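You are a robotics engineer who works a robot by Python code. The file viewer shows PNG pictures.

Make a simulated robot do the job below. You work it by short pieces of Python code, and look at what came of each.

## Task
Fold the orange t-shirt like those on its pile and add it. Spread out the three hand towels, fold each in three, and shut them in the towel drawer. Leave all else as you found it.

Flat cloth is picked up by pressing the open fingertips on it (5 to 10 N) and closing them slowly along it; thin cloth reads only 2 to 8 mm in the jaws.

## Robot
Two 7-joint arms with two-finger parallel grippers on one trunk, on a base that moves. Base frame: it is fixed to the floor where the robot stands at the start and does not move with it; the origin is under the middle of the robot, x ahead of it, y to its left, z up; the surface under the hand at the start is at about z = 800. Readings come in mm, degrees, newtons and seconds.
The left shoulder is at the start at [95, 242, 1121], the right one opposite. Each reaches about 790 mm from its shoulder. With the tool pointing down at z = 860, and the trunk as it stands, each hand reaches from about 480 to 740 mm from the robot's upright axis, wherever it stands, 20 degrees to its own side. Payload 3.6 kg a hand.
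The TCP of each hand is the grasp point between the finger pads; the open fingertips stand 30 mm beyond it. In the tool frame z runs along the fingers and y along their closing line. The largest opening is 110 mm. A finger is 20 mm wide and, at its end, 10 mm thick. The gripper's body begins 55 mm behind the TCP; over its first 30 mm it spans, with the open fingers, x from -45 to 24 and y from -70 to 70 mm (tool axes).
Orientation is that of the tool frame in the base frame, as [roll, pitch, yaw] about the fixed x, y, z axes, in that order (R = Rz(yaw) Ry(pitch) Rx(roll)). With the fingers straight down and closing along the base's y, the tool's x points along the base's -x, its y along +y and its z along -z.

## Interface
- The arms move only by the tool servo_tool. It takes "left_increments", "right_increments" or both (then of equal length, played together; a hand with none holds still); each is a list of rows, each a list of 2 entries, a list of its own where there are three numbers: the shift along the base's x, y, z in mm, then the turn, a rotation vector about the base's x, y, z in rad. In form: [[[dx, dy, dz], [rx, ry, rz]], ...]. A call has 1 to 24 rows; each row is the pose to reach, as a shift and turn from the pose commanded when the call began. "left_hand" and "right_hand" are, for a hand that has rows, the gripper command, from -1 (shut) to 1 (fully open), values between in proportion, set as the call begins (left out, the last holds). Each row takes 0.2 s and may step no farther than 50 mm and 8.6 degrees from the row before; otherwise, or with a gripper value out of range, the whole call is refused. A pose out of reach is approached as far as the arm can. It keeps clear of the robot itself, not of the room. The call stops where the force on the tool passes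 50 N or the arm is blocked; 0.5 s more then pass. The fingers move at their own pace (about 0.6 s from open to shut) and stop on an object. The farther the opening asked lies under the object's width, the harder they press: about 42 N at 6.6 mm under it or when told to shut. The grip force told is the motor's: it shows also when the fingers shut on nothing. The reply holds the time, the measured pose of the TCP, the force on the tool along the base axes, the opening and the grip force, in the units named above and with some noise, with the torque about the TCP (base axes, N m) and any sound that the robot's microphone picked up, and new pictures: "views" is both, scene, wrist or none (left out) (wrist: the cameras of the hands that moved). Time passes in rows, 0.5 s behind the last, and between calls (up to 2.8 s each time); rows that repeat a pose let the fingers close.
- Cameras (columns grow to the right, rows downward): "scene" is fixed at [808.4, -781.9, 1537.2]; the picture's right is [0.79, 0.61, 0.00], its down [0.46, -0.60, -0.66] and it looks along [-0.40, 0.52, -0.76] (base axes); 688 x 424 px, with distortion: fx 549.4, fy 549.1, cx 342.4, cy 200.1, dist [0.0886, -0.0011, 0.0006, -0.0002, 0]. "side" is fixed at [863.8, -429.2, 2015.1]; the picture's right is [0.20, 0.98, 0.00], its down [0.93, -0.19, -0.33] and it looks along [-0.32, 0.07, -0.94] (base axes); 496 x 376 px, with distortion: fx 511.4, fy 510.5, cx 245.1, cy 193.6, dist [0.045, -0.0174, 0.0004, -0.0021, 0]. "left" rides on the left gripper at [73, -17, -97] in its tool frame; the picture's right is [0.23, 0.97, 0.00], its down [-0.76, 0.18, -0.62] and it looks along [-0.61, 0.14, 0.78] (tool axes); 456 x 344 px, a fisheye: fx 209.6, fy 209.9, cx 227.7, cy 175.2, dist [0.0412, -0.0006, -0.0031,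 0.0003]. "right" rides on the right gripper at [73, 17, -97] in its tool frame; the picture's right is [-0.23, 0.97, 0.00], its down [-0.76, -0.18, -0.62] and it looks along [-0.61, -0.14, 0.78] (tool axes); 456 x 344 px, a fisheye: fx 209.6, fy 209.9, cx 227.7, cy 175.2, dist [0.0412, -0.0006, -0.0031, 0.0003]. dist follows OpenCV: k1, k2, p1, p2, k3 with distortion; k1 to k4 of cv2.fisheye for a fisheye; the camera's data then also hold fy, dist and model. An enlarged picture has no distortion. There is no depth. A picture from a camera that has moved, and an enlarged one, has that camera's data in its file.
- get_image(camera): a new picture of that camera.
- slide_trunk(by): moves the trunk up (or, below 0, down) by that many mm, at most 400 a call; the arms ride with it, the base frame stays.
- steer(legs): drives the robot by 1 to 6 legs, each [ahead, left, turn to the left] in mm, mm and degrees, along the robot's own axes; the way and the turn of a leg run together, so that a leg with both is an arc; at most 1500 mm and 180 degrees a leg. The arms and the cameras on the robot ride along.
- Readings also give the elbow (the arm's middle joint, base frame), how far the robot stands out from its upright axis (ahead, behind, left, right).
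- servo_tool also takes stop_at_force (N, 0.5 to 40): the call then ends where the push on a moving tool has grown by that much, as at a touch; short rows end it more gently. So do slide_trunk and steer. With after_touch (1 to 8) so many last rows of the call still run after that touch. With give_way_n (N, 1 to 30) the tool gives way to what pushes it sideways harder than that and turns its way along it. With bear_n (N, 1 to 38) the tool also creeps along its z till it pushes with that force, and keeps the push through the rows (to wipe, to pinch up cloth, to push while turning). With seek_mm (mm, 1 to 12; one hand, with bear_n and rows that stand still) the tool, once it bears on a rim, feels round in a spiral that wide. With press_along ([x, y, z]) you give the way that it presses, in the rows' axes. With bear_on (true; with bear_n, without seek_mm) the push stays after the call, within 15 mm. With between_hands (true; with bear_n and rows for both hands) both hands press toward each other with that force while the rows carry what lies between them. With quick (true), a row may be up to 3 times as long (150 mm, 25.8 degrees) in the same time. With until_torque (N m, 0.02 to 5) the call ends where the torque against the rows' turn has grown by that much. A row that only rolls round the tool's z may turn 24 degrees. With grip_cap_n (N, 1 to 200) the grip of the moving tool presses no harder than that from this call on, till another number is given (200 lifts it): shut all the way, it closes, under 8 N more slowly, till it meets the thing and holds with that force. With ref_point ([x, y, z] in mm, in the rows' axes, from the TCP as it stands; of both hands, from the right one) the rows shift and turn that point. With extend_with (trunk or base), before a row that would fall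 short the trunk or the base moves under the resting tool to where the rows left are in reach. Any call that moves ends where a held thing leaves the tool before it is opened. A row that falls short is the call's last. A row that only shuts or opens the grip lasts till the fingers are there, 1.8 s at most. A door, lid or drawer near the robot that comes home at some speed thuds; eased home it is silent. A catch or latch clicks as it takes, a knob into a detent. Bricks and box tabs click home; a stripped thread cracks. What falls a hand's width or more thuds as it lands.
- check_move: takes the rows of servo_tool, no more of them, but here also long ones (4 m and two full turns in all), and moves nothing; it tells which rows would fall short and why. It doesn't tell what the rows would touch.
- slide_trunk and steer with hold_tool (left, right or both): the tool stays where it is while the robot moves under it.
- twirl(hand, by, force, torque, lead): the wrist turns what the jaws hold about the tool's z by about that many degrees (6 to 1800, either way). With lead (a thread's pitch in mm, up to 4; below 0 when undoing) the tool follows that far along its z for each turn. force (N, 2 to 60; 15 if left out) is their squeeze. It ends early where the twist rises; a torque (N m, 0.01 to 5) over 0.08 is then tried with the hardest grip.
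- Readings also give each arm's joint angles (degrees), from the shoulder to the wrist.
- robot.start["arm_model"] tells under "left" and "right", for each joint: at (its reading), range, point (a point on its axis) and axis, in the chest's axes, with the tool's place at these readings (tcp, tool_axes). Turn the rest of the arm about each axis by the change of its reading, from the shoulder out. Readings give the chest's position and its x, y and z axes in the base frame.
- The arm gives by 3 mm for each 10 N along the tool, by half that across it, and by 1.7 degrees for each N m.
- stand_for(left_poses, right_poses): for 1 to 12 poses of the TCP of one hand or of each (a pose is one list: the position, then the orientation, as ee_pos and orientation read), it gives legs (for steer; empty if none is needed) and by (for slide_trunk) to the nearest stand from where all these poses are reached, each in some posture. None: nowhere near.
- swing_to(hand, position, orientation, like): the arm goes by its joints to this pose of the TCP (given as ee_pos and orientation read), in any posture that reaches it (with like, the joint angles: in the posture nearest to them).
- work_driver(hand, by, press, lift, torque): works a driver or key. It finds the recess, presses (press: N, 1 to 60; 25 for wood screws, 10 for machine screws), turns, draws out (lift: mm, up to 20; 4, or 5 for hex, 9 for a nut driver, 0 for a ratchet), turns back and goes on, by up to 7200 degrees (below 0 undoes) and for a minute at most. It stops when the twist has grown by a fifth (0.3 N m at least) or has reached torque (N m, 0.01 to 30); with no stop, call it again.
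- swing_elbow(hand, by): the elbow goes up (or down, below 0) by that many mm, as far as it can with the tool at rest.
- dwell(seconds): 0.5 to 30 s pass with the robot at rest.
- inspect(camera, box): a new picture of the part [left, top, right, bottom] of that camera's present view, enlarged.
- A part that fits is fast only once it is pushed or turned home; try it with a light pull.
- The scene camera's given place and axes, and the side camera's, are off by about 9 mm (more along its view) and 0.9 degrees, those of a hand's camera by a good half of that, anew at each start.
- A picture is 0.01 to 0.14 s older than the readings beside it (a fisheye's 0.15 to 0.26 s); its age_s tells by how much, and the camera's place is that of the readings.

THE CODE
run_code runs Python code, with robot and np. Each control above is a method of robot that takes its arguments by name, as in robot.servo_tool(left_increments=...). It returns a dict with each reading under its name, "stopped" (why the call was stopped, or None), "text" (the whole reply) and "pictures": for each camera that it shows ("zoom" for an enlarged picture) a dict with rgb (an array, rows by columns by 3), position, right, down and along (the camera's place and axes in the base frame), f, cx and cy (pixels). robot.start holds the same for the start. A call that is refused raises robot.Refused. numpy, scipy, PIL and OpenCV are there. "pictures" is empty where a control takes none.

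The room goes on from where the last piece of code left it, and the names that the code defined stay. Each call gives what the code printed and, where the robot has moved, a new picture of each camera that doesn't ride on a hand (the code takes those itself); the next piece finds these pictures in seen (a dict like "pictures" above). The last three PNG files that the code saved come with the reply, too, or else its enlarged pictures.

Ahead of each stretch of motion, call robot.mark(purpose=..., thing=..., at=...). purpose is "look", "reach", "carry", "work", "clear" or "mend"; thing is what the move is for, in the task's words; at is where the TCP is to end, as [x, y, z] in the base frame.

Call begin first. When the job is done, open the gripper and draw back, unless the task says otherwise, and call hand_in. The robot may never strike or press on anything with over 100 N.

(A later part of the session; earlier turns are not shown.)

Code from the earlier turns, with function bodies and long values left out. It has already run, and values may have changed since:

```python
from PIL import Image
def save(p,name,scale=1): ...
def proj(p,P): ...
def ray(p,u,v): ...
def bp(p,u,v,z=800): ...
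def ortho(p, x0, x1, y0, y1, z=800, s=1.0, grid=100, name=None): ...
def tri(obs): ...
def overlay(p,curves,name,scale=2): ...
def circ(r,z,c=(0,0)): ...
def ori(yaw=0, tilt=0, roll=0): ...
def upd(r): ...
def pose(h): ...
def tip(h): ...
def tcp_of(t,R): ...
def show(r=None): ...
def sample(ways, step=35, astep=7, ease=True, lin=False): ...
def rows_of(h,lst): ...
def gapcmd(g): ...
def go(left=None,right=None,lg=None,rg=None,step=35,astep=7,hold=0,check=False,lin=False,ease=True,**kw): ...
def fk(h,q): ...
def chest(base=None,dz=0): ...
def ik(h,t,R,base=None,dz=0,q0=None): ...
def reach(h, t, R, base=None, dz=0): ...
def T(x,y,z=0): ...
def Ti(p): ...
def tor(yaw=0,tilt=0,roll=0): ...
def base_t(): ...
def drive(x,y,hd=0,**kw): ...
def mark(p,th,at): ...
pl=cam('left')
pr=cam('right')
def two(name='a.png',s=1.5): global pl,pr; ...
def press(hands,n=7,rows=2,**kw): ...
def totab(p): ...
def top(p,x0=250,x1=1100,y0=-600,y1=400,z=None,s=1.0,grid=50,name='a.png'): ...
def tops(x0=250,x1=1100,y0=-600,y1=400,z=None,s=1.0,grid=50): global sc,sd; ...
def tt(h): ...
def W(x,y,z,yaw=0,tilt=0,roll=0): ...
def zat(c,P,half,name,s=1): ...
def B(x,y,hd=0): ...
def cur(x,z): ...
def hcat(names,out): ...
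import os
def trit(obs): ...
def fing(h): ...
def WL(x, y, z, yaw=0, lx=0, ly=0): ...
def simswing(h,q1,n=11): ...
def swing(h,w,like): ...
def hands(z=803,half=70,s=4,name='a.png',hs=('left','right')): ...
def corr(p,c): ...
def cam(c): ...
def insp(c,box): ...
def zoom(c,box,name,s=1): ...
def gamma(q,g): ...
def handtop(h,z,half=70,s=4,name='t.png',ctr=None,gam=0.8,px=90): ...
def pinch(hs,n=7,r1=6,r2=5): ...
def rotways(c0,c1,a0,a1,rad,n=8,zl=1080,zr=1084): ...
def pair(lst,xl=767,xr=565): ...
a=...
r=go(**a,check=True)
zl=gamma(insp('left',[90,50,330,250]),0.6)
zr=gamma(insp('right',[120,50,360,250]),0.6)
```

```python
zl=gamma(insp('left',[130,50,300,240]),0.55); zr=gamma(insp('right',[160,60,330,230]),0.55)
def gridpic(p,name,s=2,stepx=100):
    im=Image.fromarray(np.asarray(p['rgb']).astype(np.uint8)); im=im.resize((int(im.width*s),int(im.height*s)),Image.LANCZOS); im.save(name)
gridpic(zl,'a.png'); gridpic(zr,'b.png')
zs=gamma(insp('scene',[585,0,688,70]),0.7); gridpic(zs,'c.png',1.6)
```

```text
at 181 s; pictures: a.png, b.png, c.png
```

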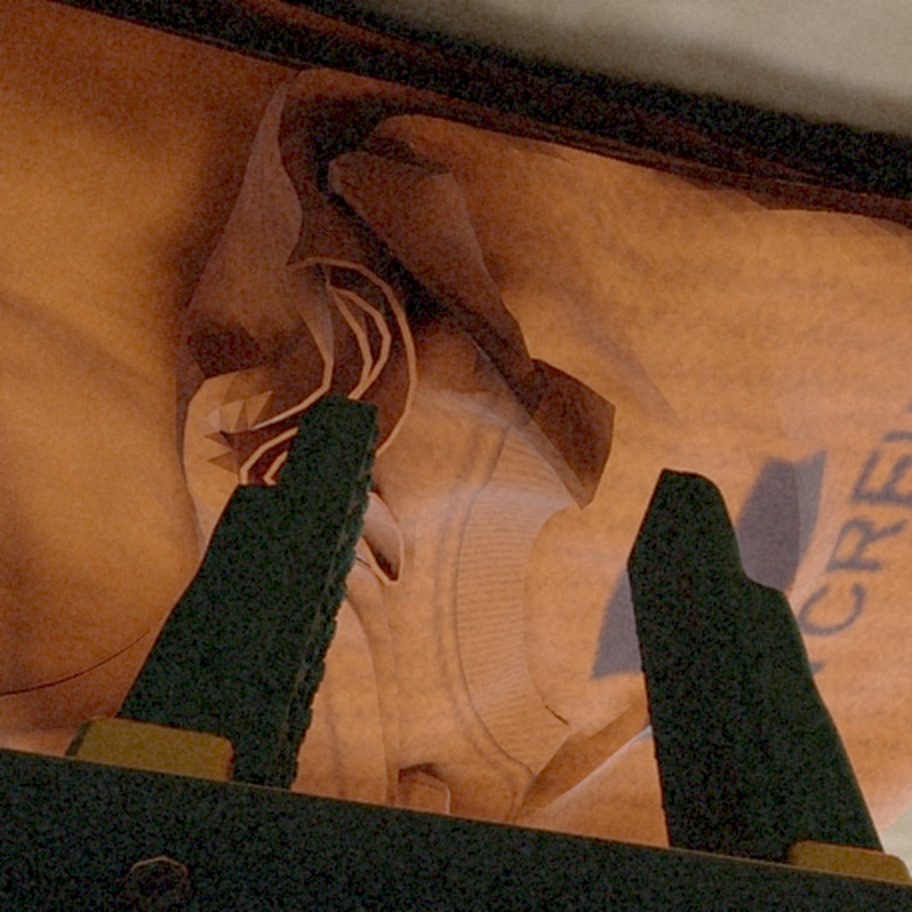

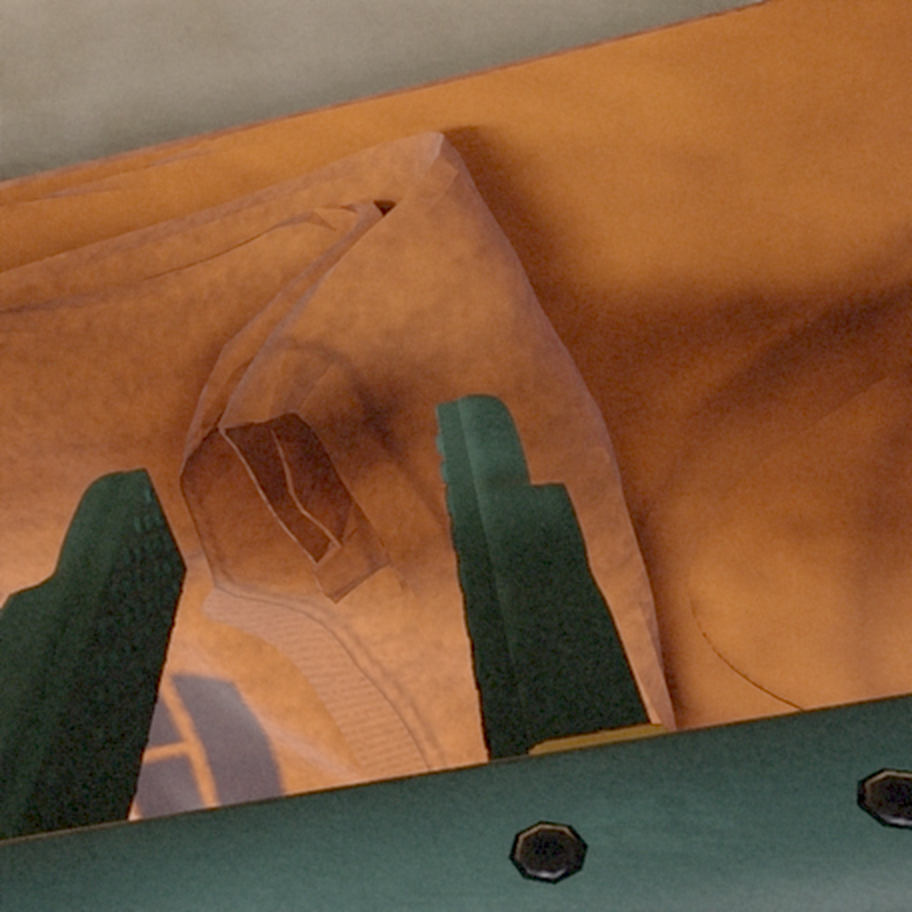

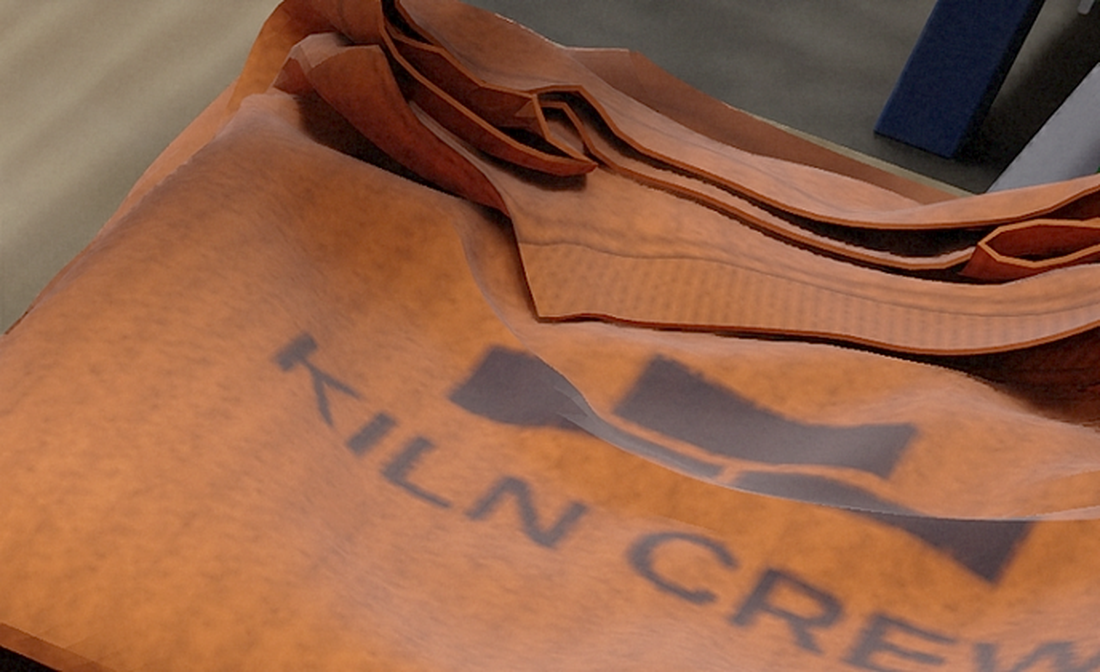

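```python
def Z3(l=None,r=None,s=None):
    o=[]
    if l: o.append((zl,l[0]/2,l[1]/2))
    if r: o.append((zr,r[0]/2,r[1]/2))
    if s: o.append((zs,s[0]/1.6,s[1]/1.6))
    return trit(o)
print('near neck',Z3(l=(568,722),r=(207,600),s=(540,318)), Z3(l=(568,722),r=(207,600)))
print('logo top near corner',Z3(r=(235,683),s=(658,355)),'logo top low corner',Z3(r=(172,675),s=(612,410)))
print('logo far corners',Z3(l=(828,452),s=(997,582)),Z3(l=(765,460),s=(1033,522)))
print('near flap tip',Z3(r=(335,600),s=(597,166)),'near shoulder',Z3(r=(183,478),s=(310,45)))
for nm,p,uv in [('far neck',zl,(583,508)),('far shoulder edge',zl,(527,375)),('far shoulder cnr',zl,(335,172)),('hem far',zl,(415,370)),('roll far',zl,(285,80)),('roll near',zr,(440,135)),('hem near',zr,(222,428))]:
    print(nm,[Ti(bp(p,uv[0]/2,uv[1]/2,z)).round() for z in (850,870,890)])
```

```text
near neck (array([632.7, 489. , 848. ]), [2.8, 2.3, 2.6]) (array([630.8, 489.3, 849.1]), [1.9, 1.9])
logo top near corner (array([662.1, 485.9, 849.9]), [0.3, 0.3]) logo top low corner (array([660.9, 465. , 845.5]), [0.5, 0.5])
logo far corners (array([747.3, 448.6, 850.6]), [3.9, 3.9]) (array([745.7, 468.4, 855.6]), [4.8, 4.8])
near flap tip (array([625.7, 528. , 863.9]), [0.8, 0.8]) near shoulder (array([567.5, 508.5, 882.9]), [7.6, 7.6])
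far neck [array([716., 510., 850.]), array([728., 518., 870.]), array([739., 525., 890.])]
far shoulder edge [array([750., 534., 850.]), array([759., 539., 870.]), array([767., 544., 890.])]
far shoulder cnr [array([786., 583., 850.]), array([790., 583., 870.]), array([795., 583., 890.])]
hem far [array([747., 561., 850.]), array([756., 563., 870.]), array([764., 565., 890.])]
roll far [array([800., 594., 850.]), array([803., 592., 870.]), array([806., 591., 890.])]
roll near [array([529., 570., 850.]), array([525., 572., 870.]), array([521., 574., 890.])]
hem near [array([581., 509., 850.]), array([572., 517., 870.]), array([562., 525., 890.])]
at 181 s; pictures: none, as the robot has not moved
```

```python
mark('work','orange t-shirt',T(764,640,890))
a=dict(left=[WL(763,505,905,-180,0,-3),WL(764,492,875,-180,0,0),WL(764,498,861,-180,0,2),WL(764,545,860,-180,0,14),WL(764,600,861,-180,0,22)],
       right=[WL(572,495,908,0,0,-3),WL(576,480,878,0,0,0),WL(576,486,865,0,0,2),WL(576,535,864,0,0,14),WL(576,590,865,0,0,22)])
r=go(**a,check=True)
if 'every row' in r['text']:
    go(**a,step=14,astep=5,lg=6,rg=6); show(); two(); zs=zoom('scene',[540,0,688,100],'b.png',1.5)
```

```text
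8 rows: every row is in reach
t 184.5 stopped None base [132.7, 553.1, -17.2] chest [209.4, 530.6, 1124.6]
  left tip [789.3 566.3 861.5] ori [-157.9, 0.1, -2.5] F [0.2, -0.4, 0.2] gap 6.0 0.0 q [91, 14, -77, 55, 116, -141, -74] elb [604, 710, 1066]
  right tip [600.6 564.6 865.3] ori [158.2, 0.2, 177.3] F [-0.2, 0.5, 0.5] gap 5.3 0.0 q [90, 0, -85, 85, 110, -88, 94] elb [455, 230, 1056]
at 185 s; pictures: scene, side, a.png, b.png
```

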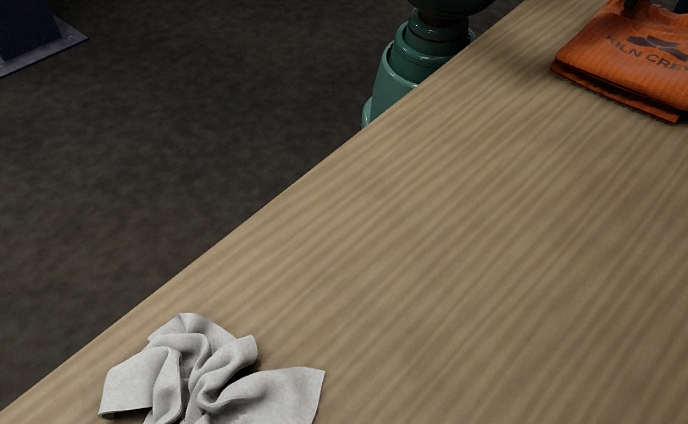

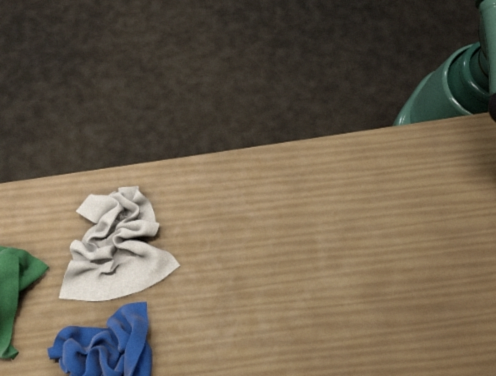

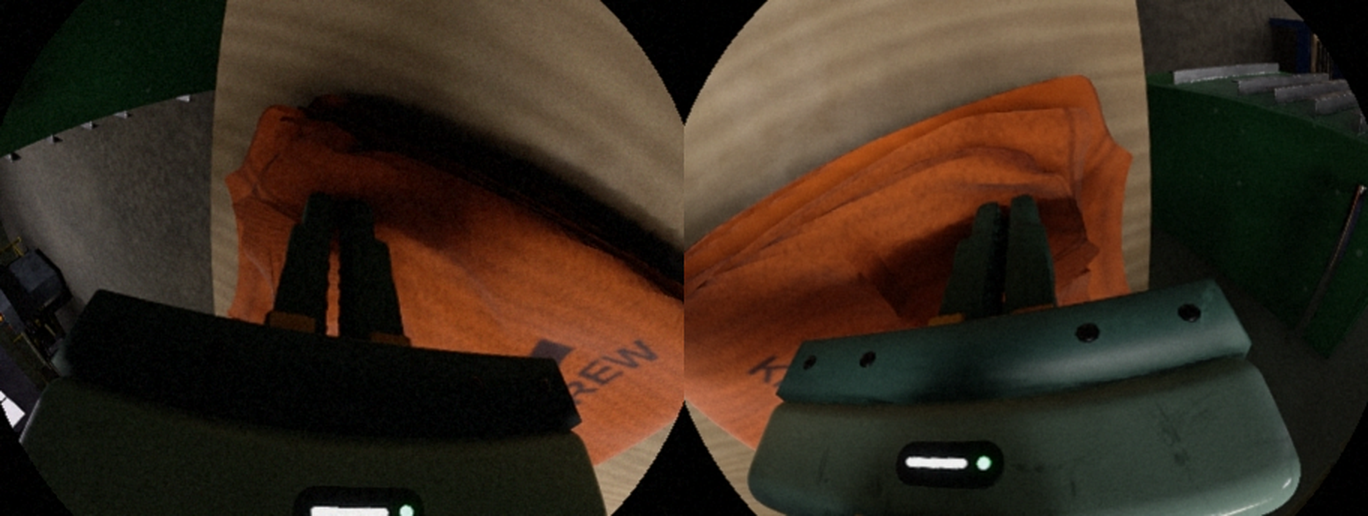

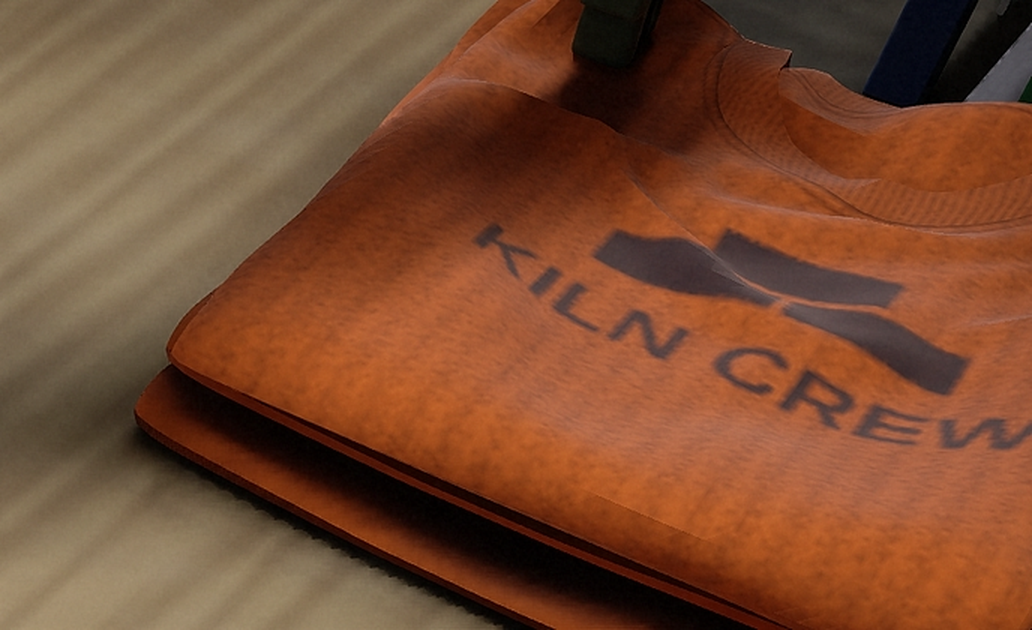

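```python
mark('clear','orange t-shirt',T(720,520,1030))
a=dict(left=[WL(760,595,900,-180,0,15),WL(725,530,1000,-180,0,0)],right=[WL(572,585,904,0,0,15),WL(520,470,1000,0,0,0)])
r=go(**a,check=True)
if 'every row' in r['text']:
    go(**a,step=30,lg=80,rg=80); show(); two()
    zl=gamma(insp('left',[90,0,400,235]),0.7); zr=gamma(insp('right',[120,40,400,240]),0.7)
    top(zl,480,880,280,730,z=848,s=1.5,grid=50,name='t1.png'); top(zr,480,880,280,730,z=848,s=1.5,grid=50,name='t2.png'); hcat(['t1.png','t2.png'],'c.png'); os.remove('t1.png'); os.remove('t2.png')
    zs=zoom('scene',[530,0,688,130],'b.png',1.5)
```

```text
7 rows: every row is in reach
t 186.9 stopped None base [132.7, 553.2, -17.2] chest [209.2, 530.8, 1125.0]
  left tip [ 746.9  499.  1000.3] ori [-179.9, 0.0, -2.4] F [-0.1, -0.4, -0.2] gap 80.0 0.1 q [103, 20, -72, 70, 137, -138, -63] elb [612, 740, 1136]
  right tip [539.9 447.2 999.6] ori [179.8, -0.1, 177.7] F [-1.0, 0.0, 0.5] gap 80.3 0.1 q [118, 11, -89, 102, 142, -111, 112] elb [433, 178, 1207]
at 187 s; pictures: scene, side, a.png, c.png, b.png
```

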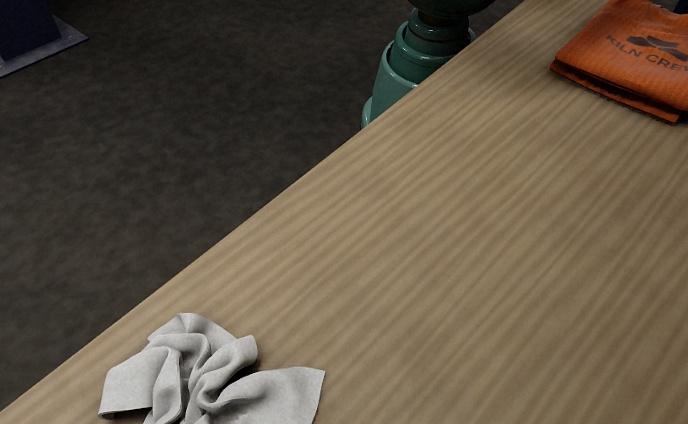

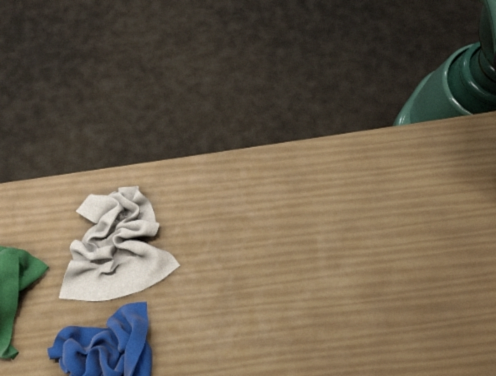

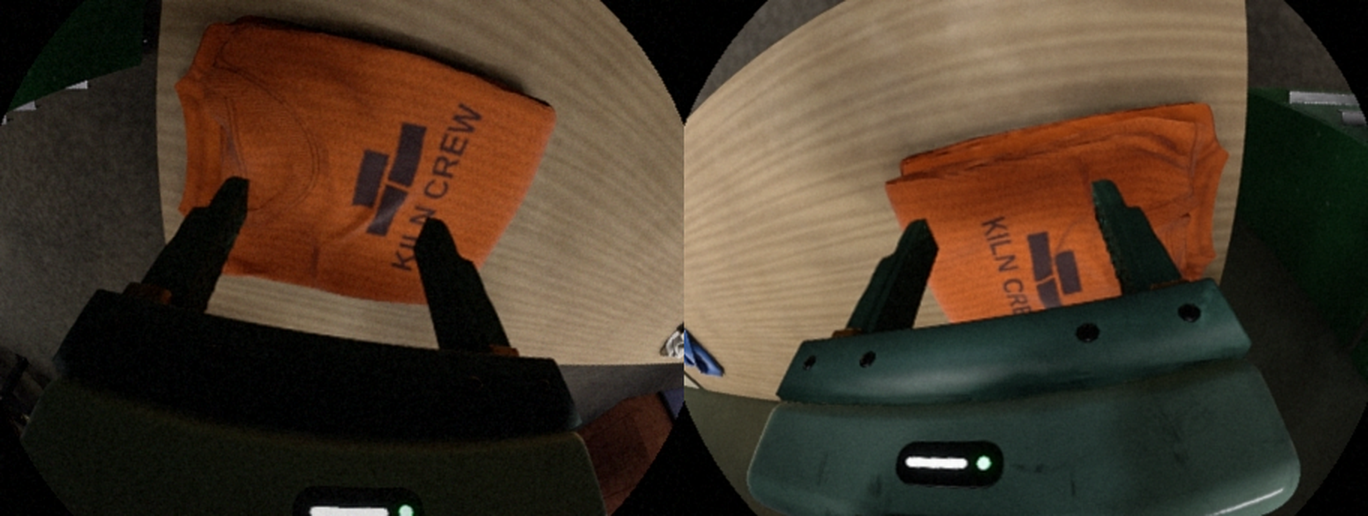

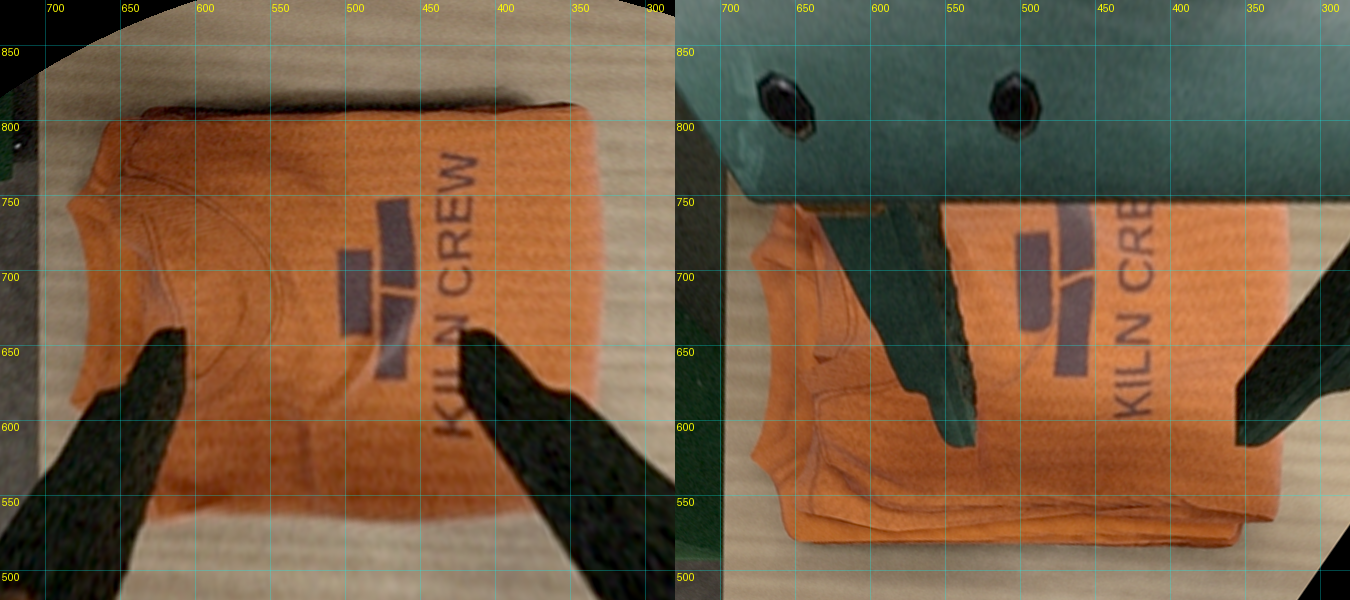

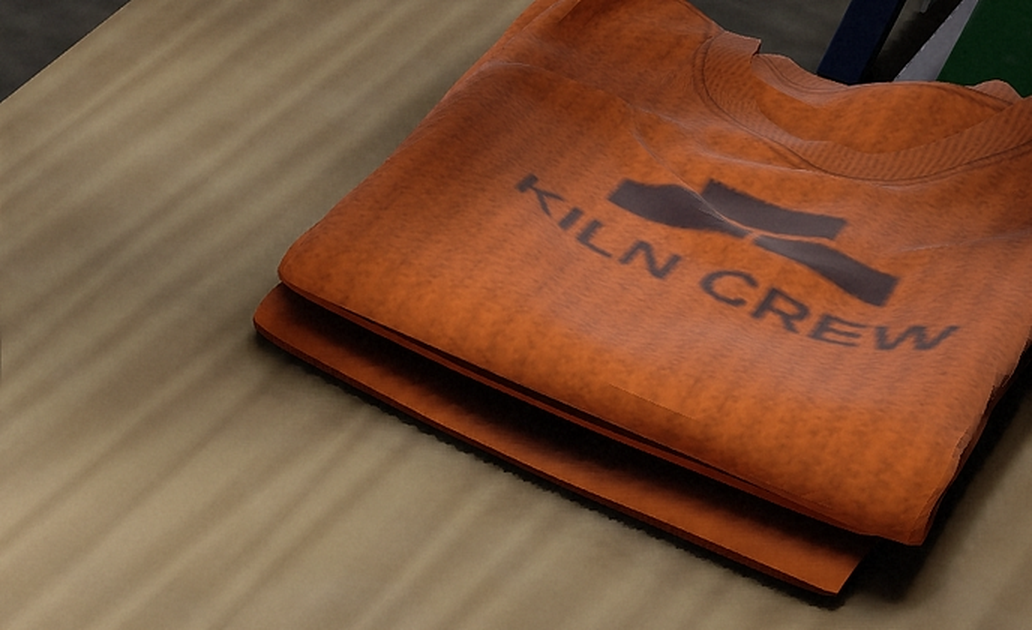

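```python
zl=gamma(insp('left',[105,5,255,185]),0.65); save(zl,'a.png',2); zr=gamma(insp('right',[260,55,385,200]),0.65); save(zr,'b.png',2)
zs=gamma(insp('scene',[600,0,688,50]),0.8); save(zs,'c.png',1.5)
```

```text
at 187 s; pictures: a.png, b.png, c.png
```

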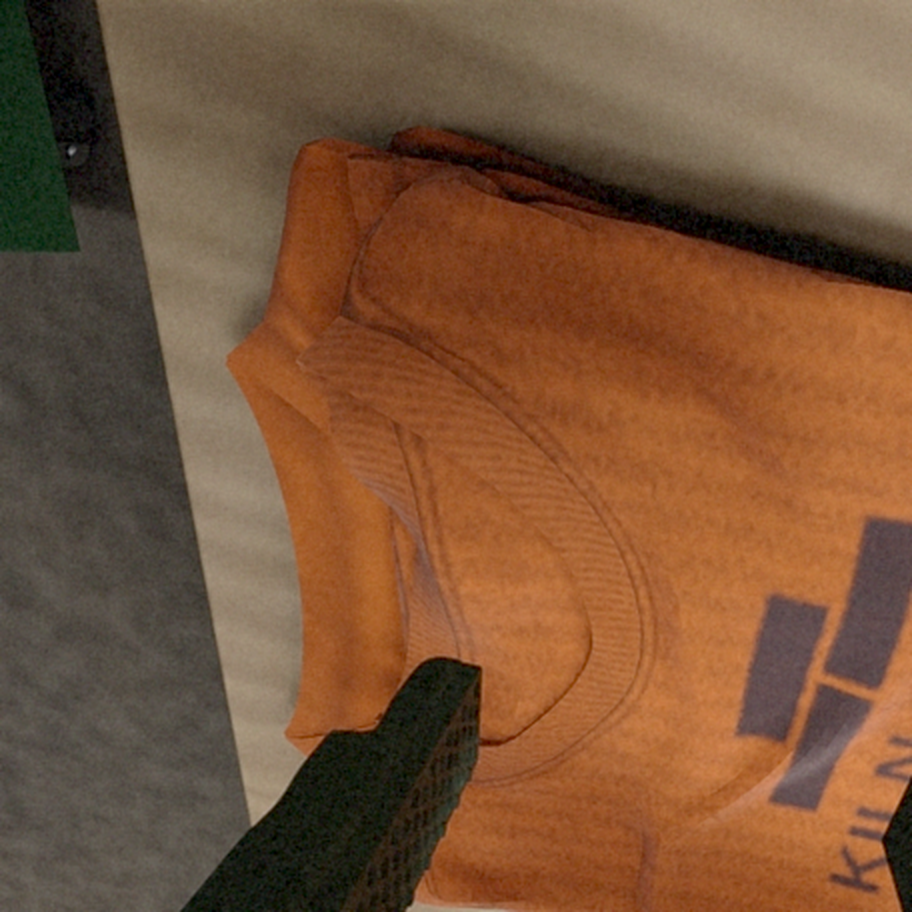

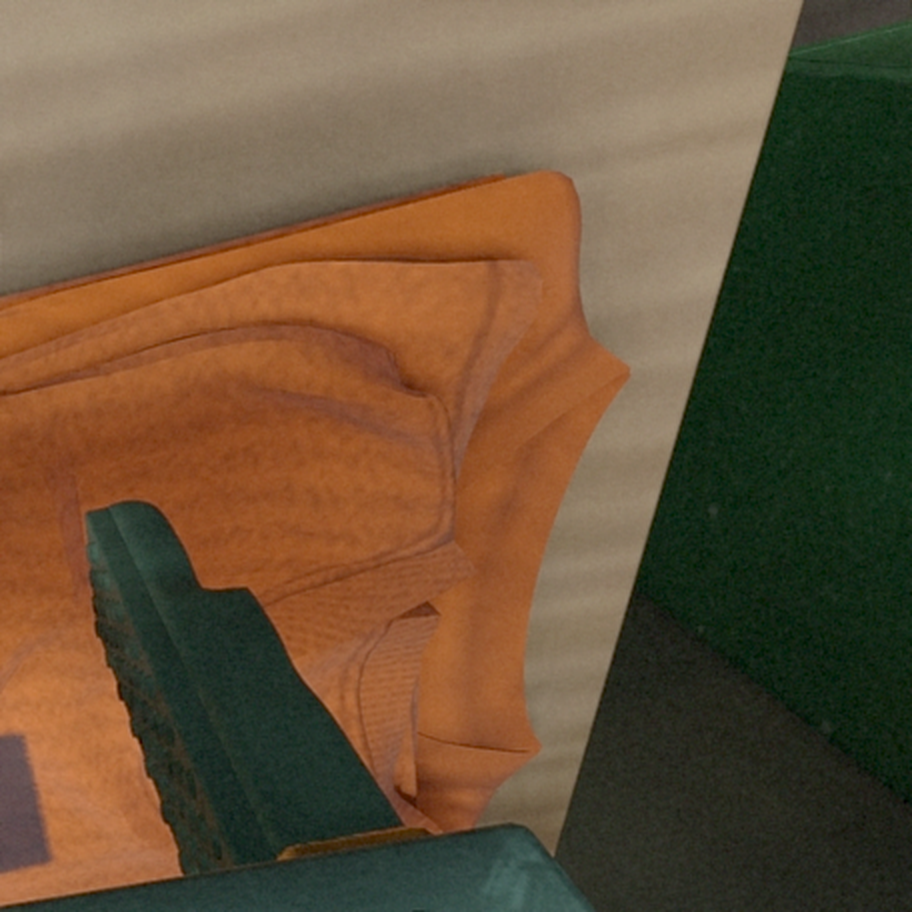

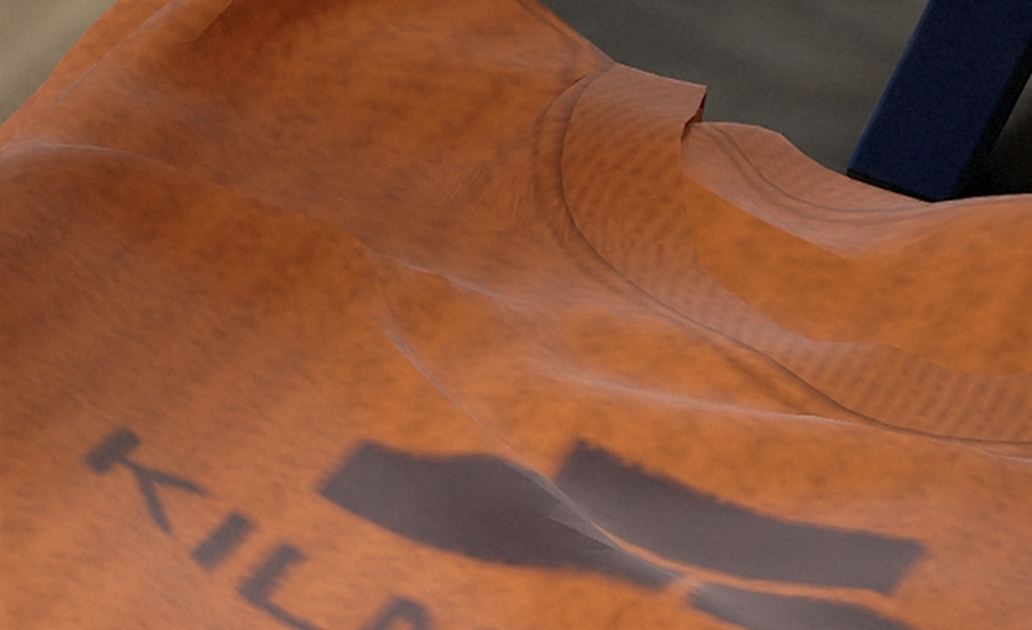

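```python
print('near neck',trit([(zs,705/1.5,87/1.5),(zr,472/2,573/2)]))
print('far neck',trit([(zl,300/2,362/2),(corr(seen['scene'],'scene') if False else insp('scene',[530,0,688,130]),1003/1.5,80/1.5)]))
# epipolar guide: crest silhouette in the scene zoom against rays of the left camera
for uv in [(385,497),(415,540),(425,600),(440,600)]:
    print(uv,[(Ti(bp(zl,uv[0]/2,uv[1]/2,z)).round().tolist(),(proj(zs,bp(zl,uv[0]/2,uv[1]/2,z))*1.5).round().tolist()) for z in (850,860,870)])
```

```text
near neck (array([634. , 649.6, 839.3]), [2.0, 2.0])
far neck (array([742. , 663.2, 848.7]), [5.4, 5.4])
(385, 497) [([715.0, 638.0, 850.0], [1157.0, 202.0]), ([718.0, 635.0, 860.0], [1193.0, 166.0]), ([721.0, 632.0, 870.0], [1230.0, 129.0])]
(415, 540) [([703.0, 629.0, 850.0], [1074.0, 201.0]), ([707.0, 626.0, 860.0], [1113.0, 166.0]), ([710.0, 623.0, 870.0], [1152.0, 129.0])]
(425, 600) [([683.0, 626.0, 850.0], [956.0, 171.0]), ([687.0, 623.0, 860.0], [998.0, 136.0]), ([691.0, 620.0, 870.0], [1040.0, 100.0])]
(440, 600) [([684.0, 620.0, 850.0], [953.0, 185.0]), ([688.0, 617.0, 860.0], [995.0, 149.0]), ([692.0, 615.0, 870.0], [1038.0, 114.0])]
at 187 s; pictures: 416_zoom.png
```

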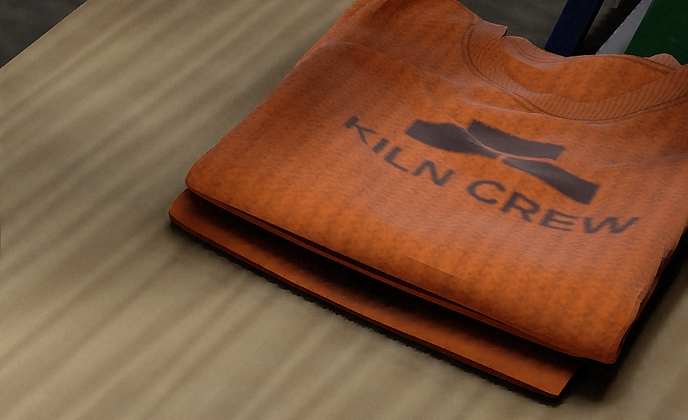

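```python
mark('reach','white hand towel',T(622,-490,1030))
drive(20,-620,0); show(); two()
tops(x0=300,x1=1000,y0=-1100,y1=-400,z=810,s=1.3)
```

```text
drive -> [  19.9 -585.1   -0.8] None
t 192.7 stopped None base [-5.1, -585.4, -3.2] chest [68.2, -591.8, 1125.2]
  left tip [ 597.5 -492.2 1000.4] ori [-179.8, 0.0, 11.7] F [-0.2, -0.6, 0.1] gap 80.0 0.1 q [103, 20, -72, 70, 137, -138, -63] elb [408, -290, 1137]
  right tip [ 409.6 -592.4  999.9] ori [179.7, 0.0, -168.2] F [-0.5, -0.5, 0.0] gap 80.3 0.0 q [118, 11, -89, 102, 142, -111, 112] elb [371, -879, 1207]
at 193 s; pictures: scene, side, a.png, b.png, c.png
```

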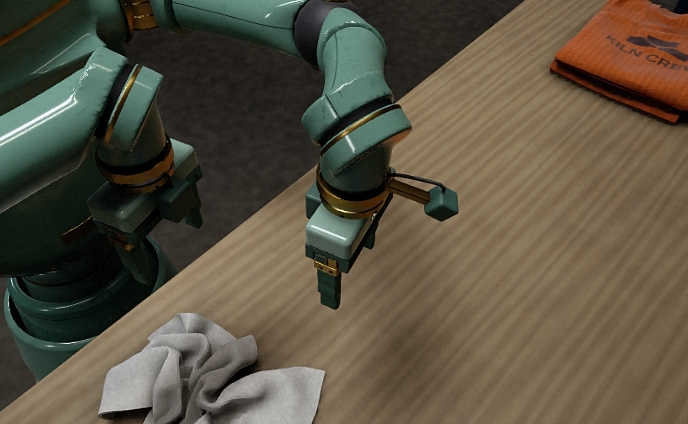

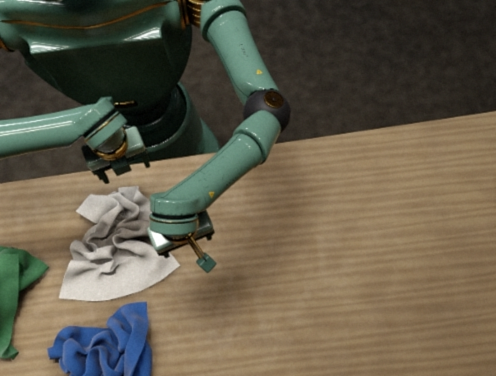

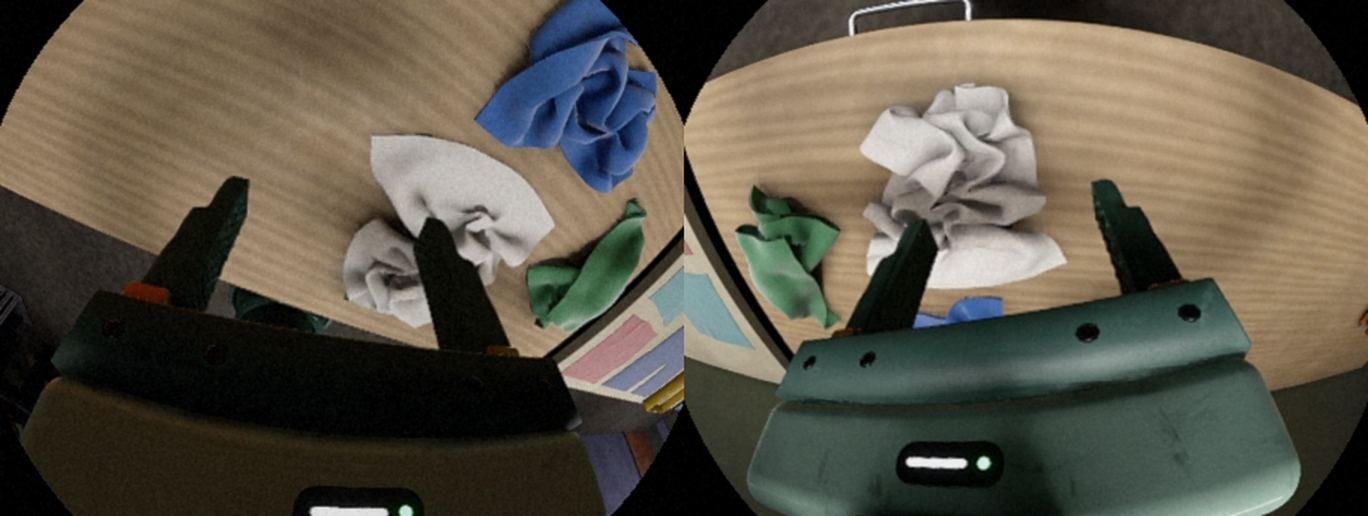

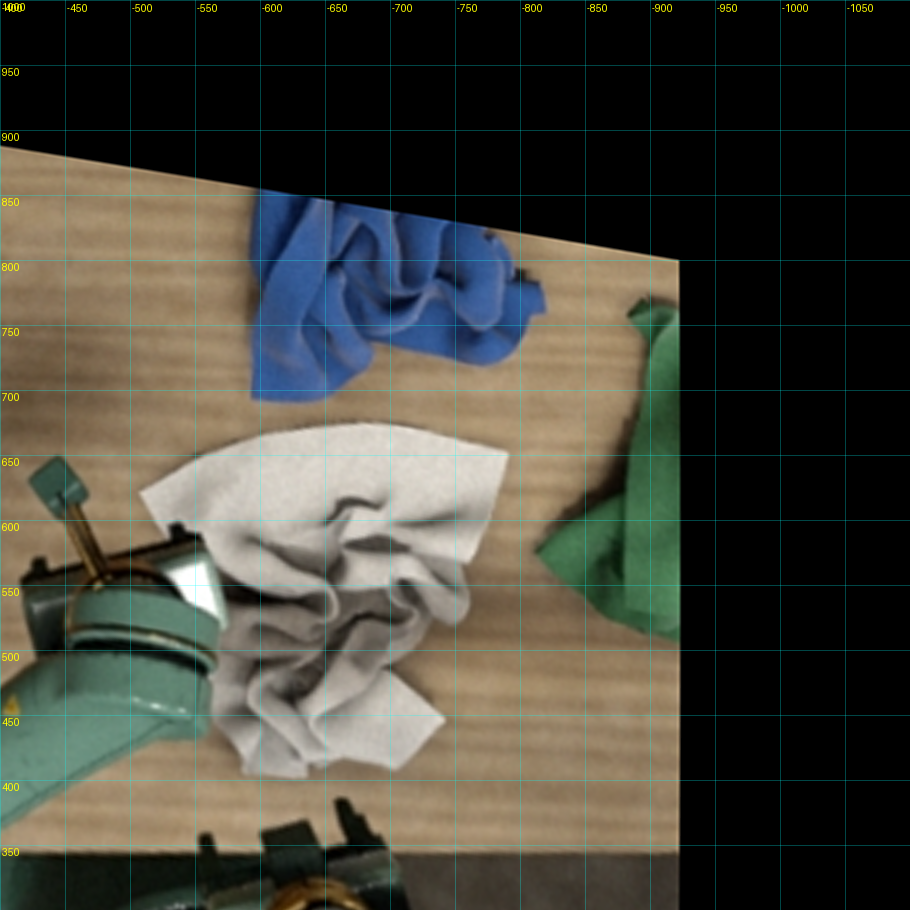

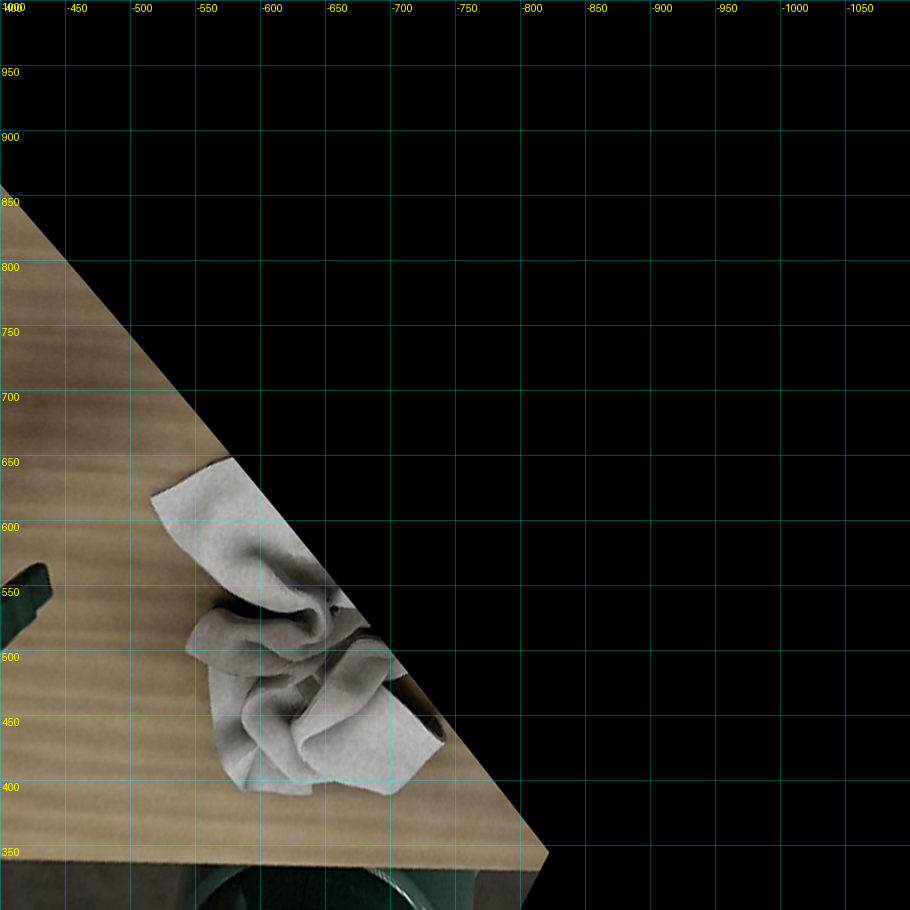

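```python
zB=insp('left',[300,0,450,140]); zG=insp('right',[15,110,120,230]); plB,prB=pl,pr
a=dict(left=[WL(614,-515,920,-105),WL(612,-537,835,-57)],right=[WL(560,-700,930,45),WL(636,-766,839,73)])
r=go(**a,check=True)
if 'every row' in r['text']:
    go(**a,lg=36,rg=36,astep=8); show(); two('b.png'); hands(803,name='c.png')
```

```text
17 rows: every row is in reach
t 196.5 stopped None base [-5.1, -585.1, -3.2] chest [68.5, -590.9, 1125.4]
  left tip [ 588.6 -561.6  834.9] ori [179.9, -0.1, 120.5] F [-0.1, 0.0, 0.4] gap 36.3 0.0 q [97, 12, -94, 66, 118, -100, 30] elb [412, -335, 1090]
  right tip [ 602.8 -791.7  839. ] ori [180.0, -0.2, -109.4] F [-0.2, -0.5, 0.7] gap 35.9 0.0 q [84, 22, -68, 66, 109, -119, 6] elb [356, -941, 1038]
at 197 s; pictures: scene, side, b.png, c.png
```

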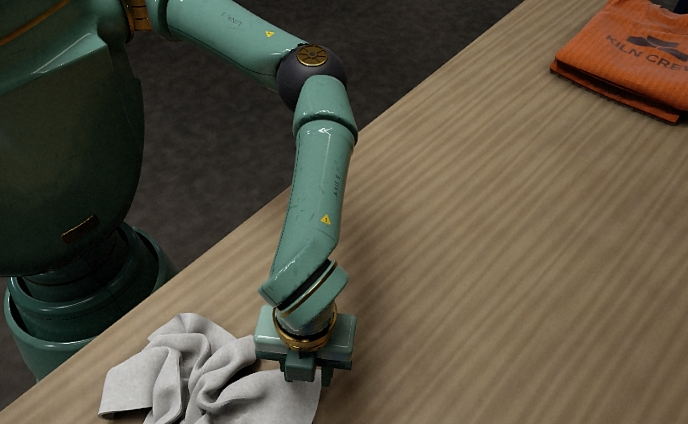

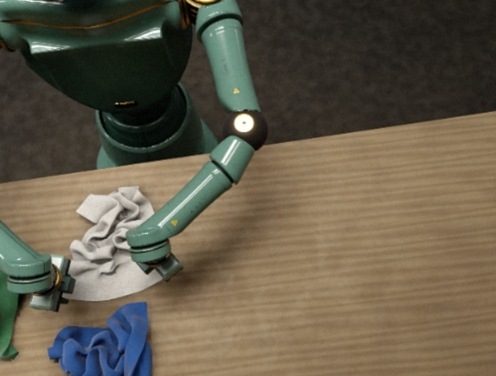

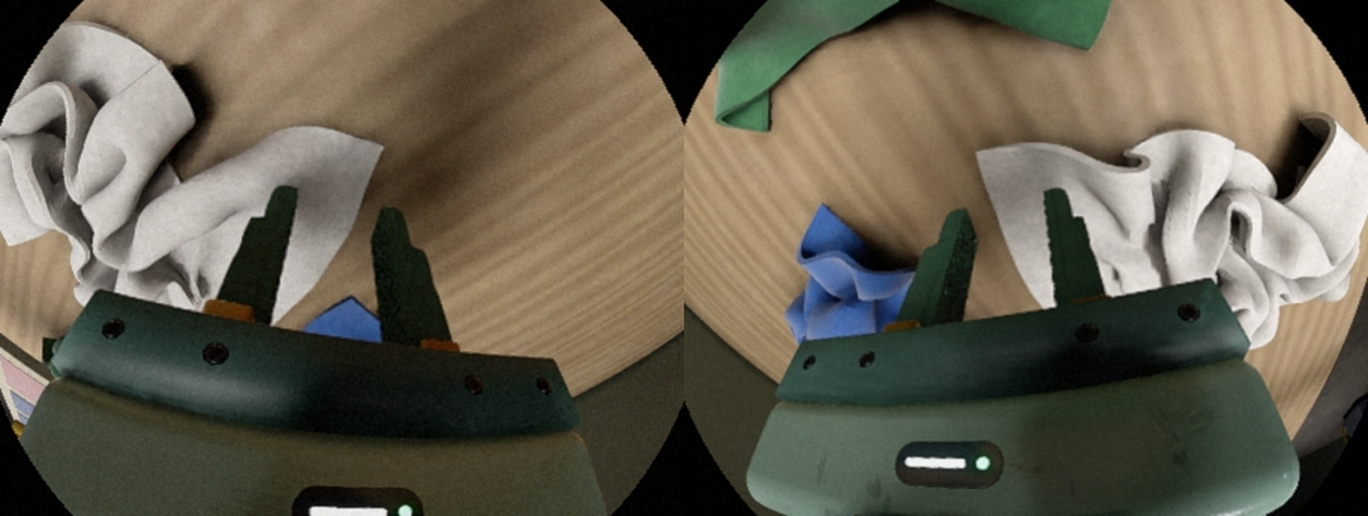

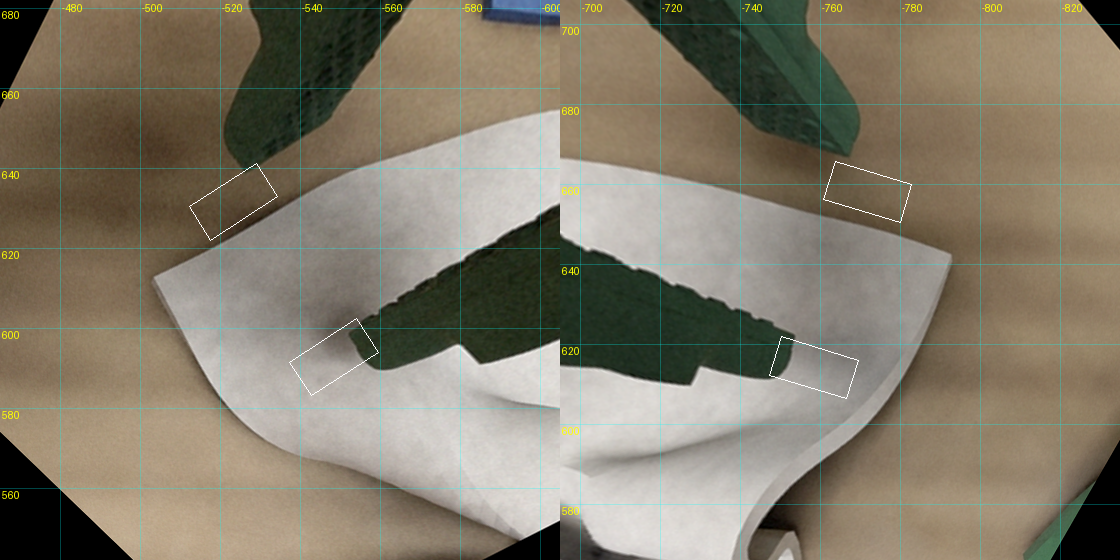

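```python
go(left=[WL(611,-533,808,-57)],right=[WL(633,-768,812,73)],step=15)
pinch(['left','right'],n=7); show(); two()
z1=gamma(insp('left',[160,70,300,210]),0.8); z2=gamma(insp('right',[150,70,290,210]),0.8); save(z1,'t1.png',1.4); save(z2,'t2.png',1.4); hcat(['t1.png','t2.png'],'b.png'); os.remove('t1.png'); os.remove('t2.png')
```

```text
pressed [('left', array([ 610.5, -533.7,  798.7]), [-1.3, 0.6, 6.5]), ('right', array([ 633. , -768. ,  804.8]), [0.1, -1.5, 7.5])]
gap [('left', 4.4, 41.8), ('right', 3.9, 34.1)]
t 200.9 stopped None base [-5.1, -585.1, -3.2] chest [67.2, -590.8, 1125.5]
  left tip [ 586.5 -559.8  798.9] ori [179.9, 0.3, 120.3] F [0.3, -0.9, 7.1] gap 4.4 41.8 q [92, 11, -94, 65, 113, -96, 27] elb [409, -335, 1068]
  right tip [ 599.1 -794.   804.9] ori [-179.7, 0.2, -109.7] F [-2.5, -0.5, 7.2] gap 3.9 34.1 q [80, 22, -68, 66, 103, -114, 3] elb [349, -941, 1019]
at 201 s; pictures: scene, side, a.png, b.png
```

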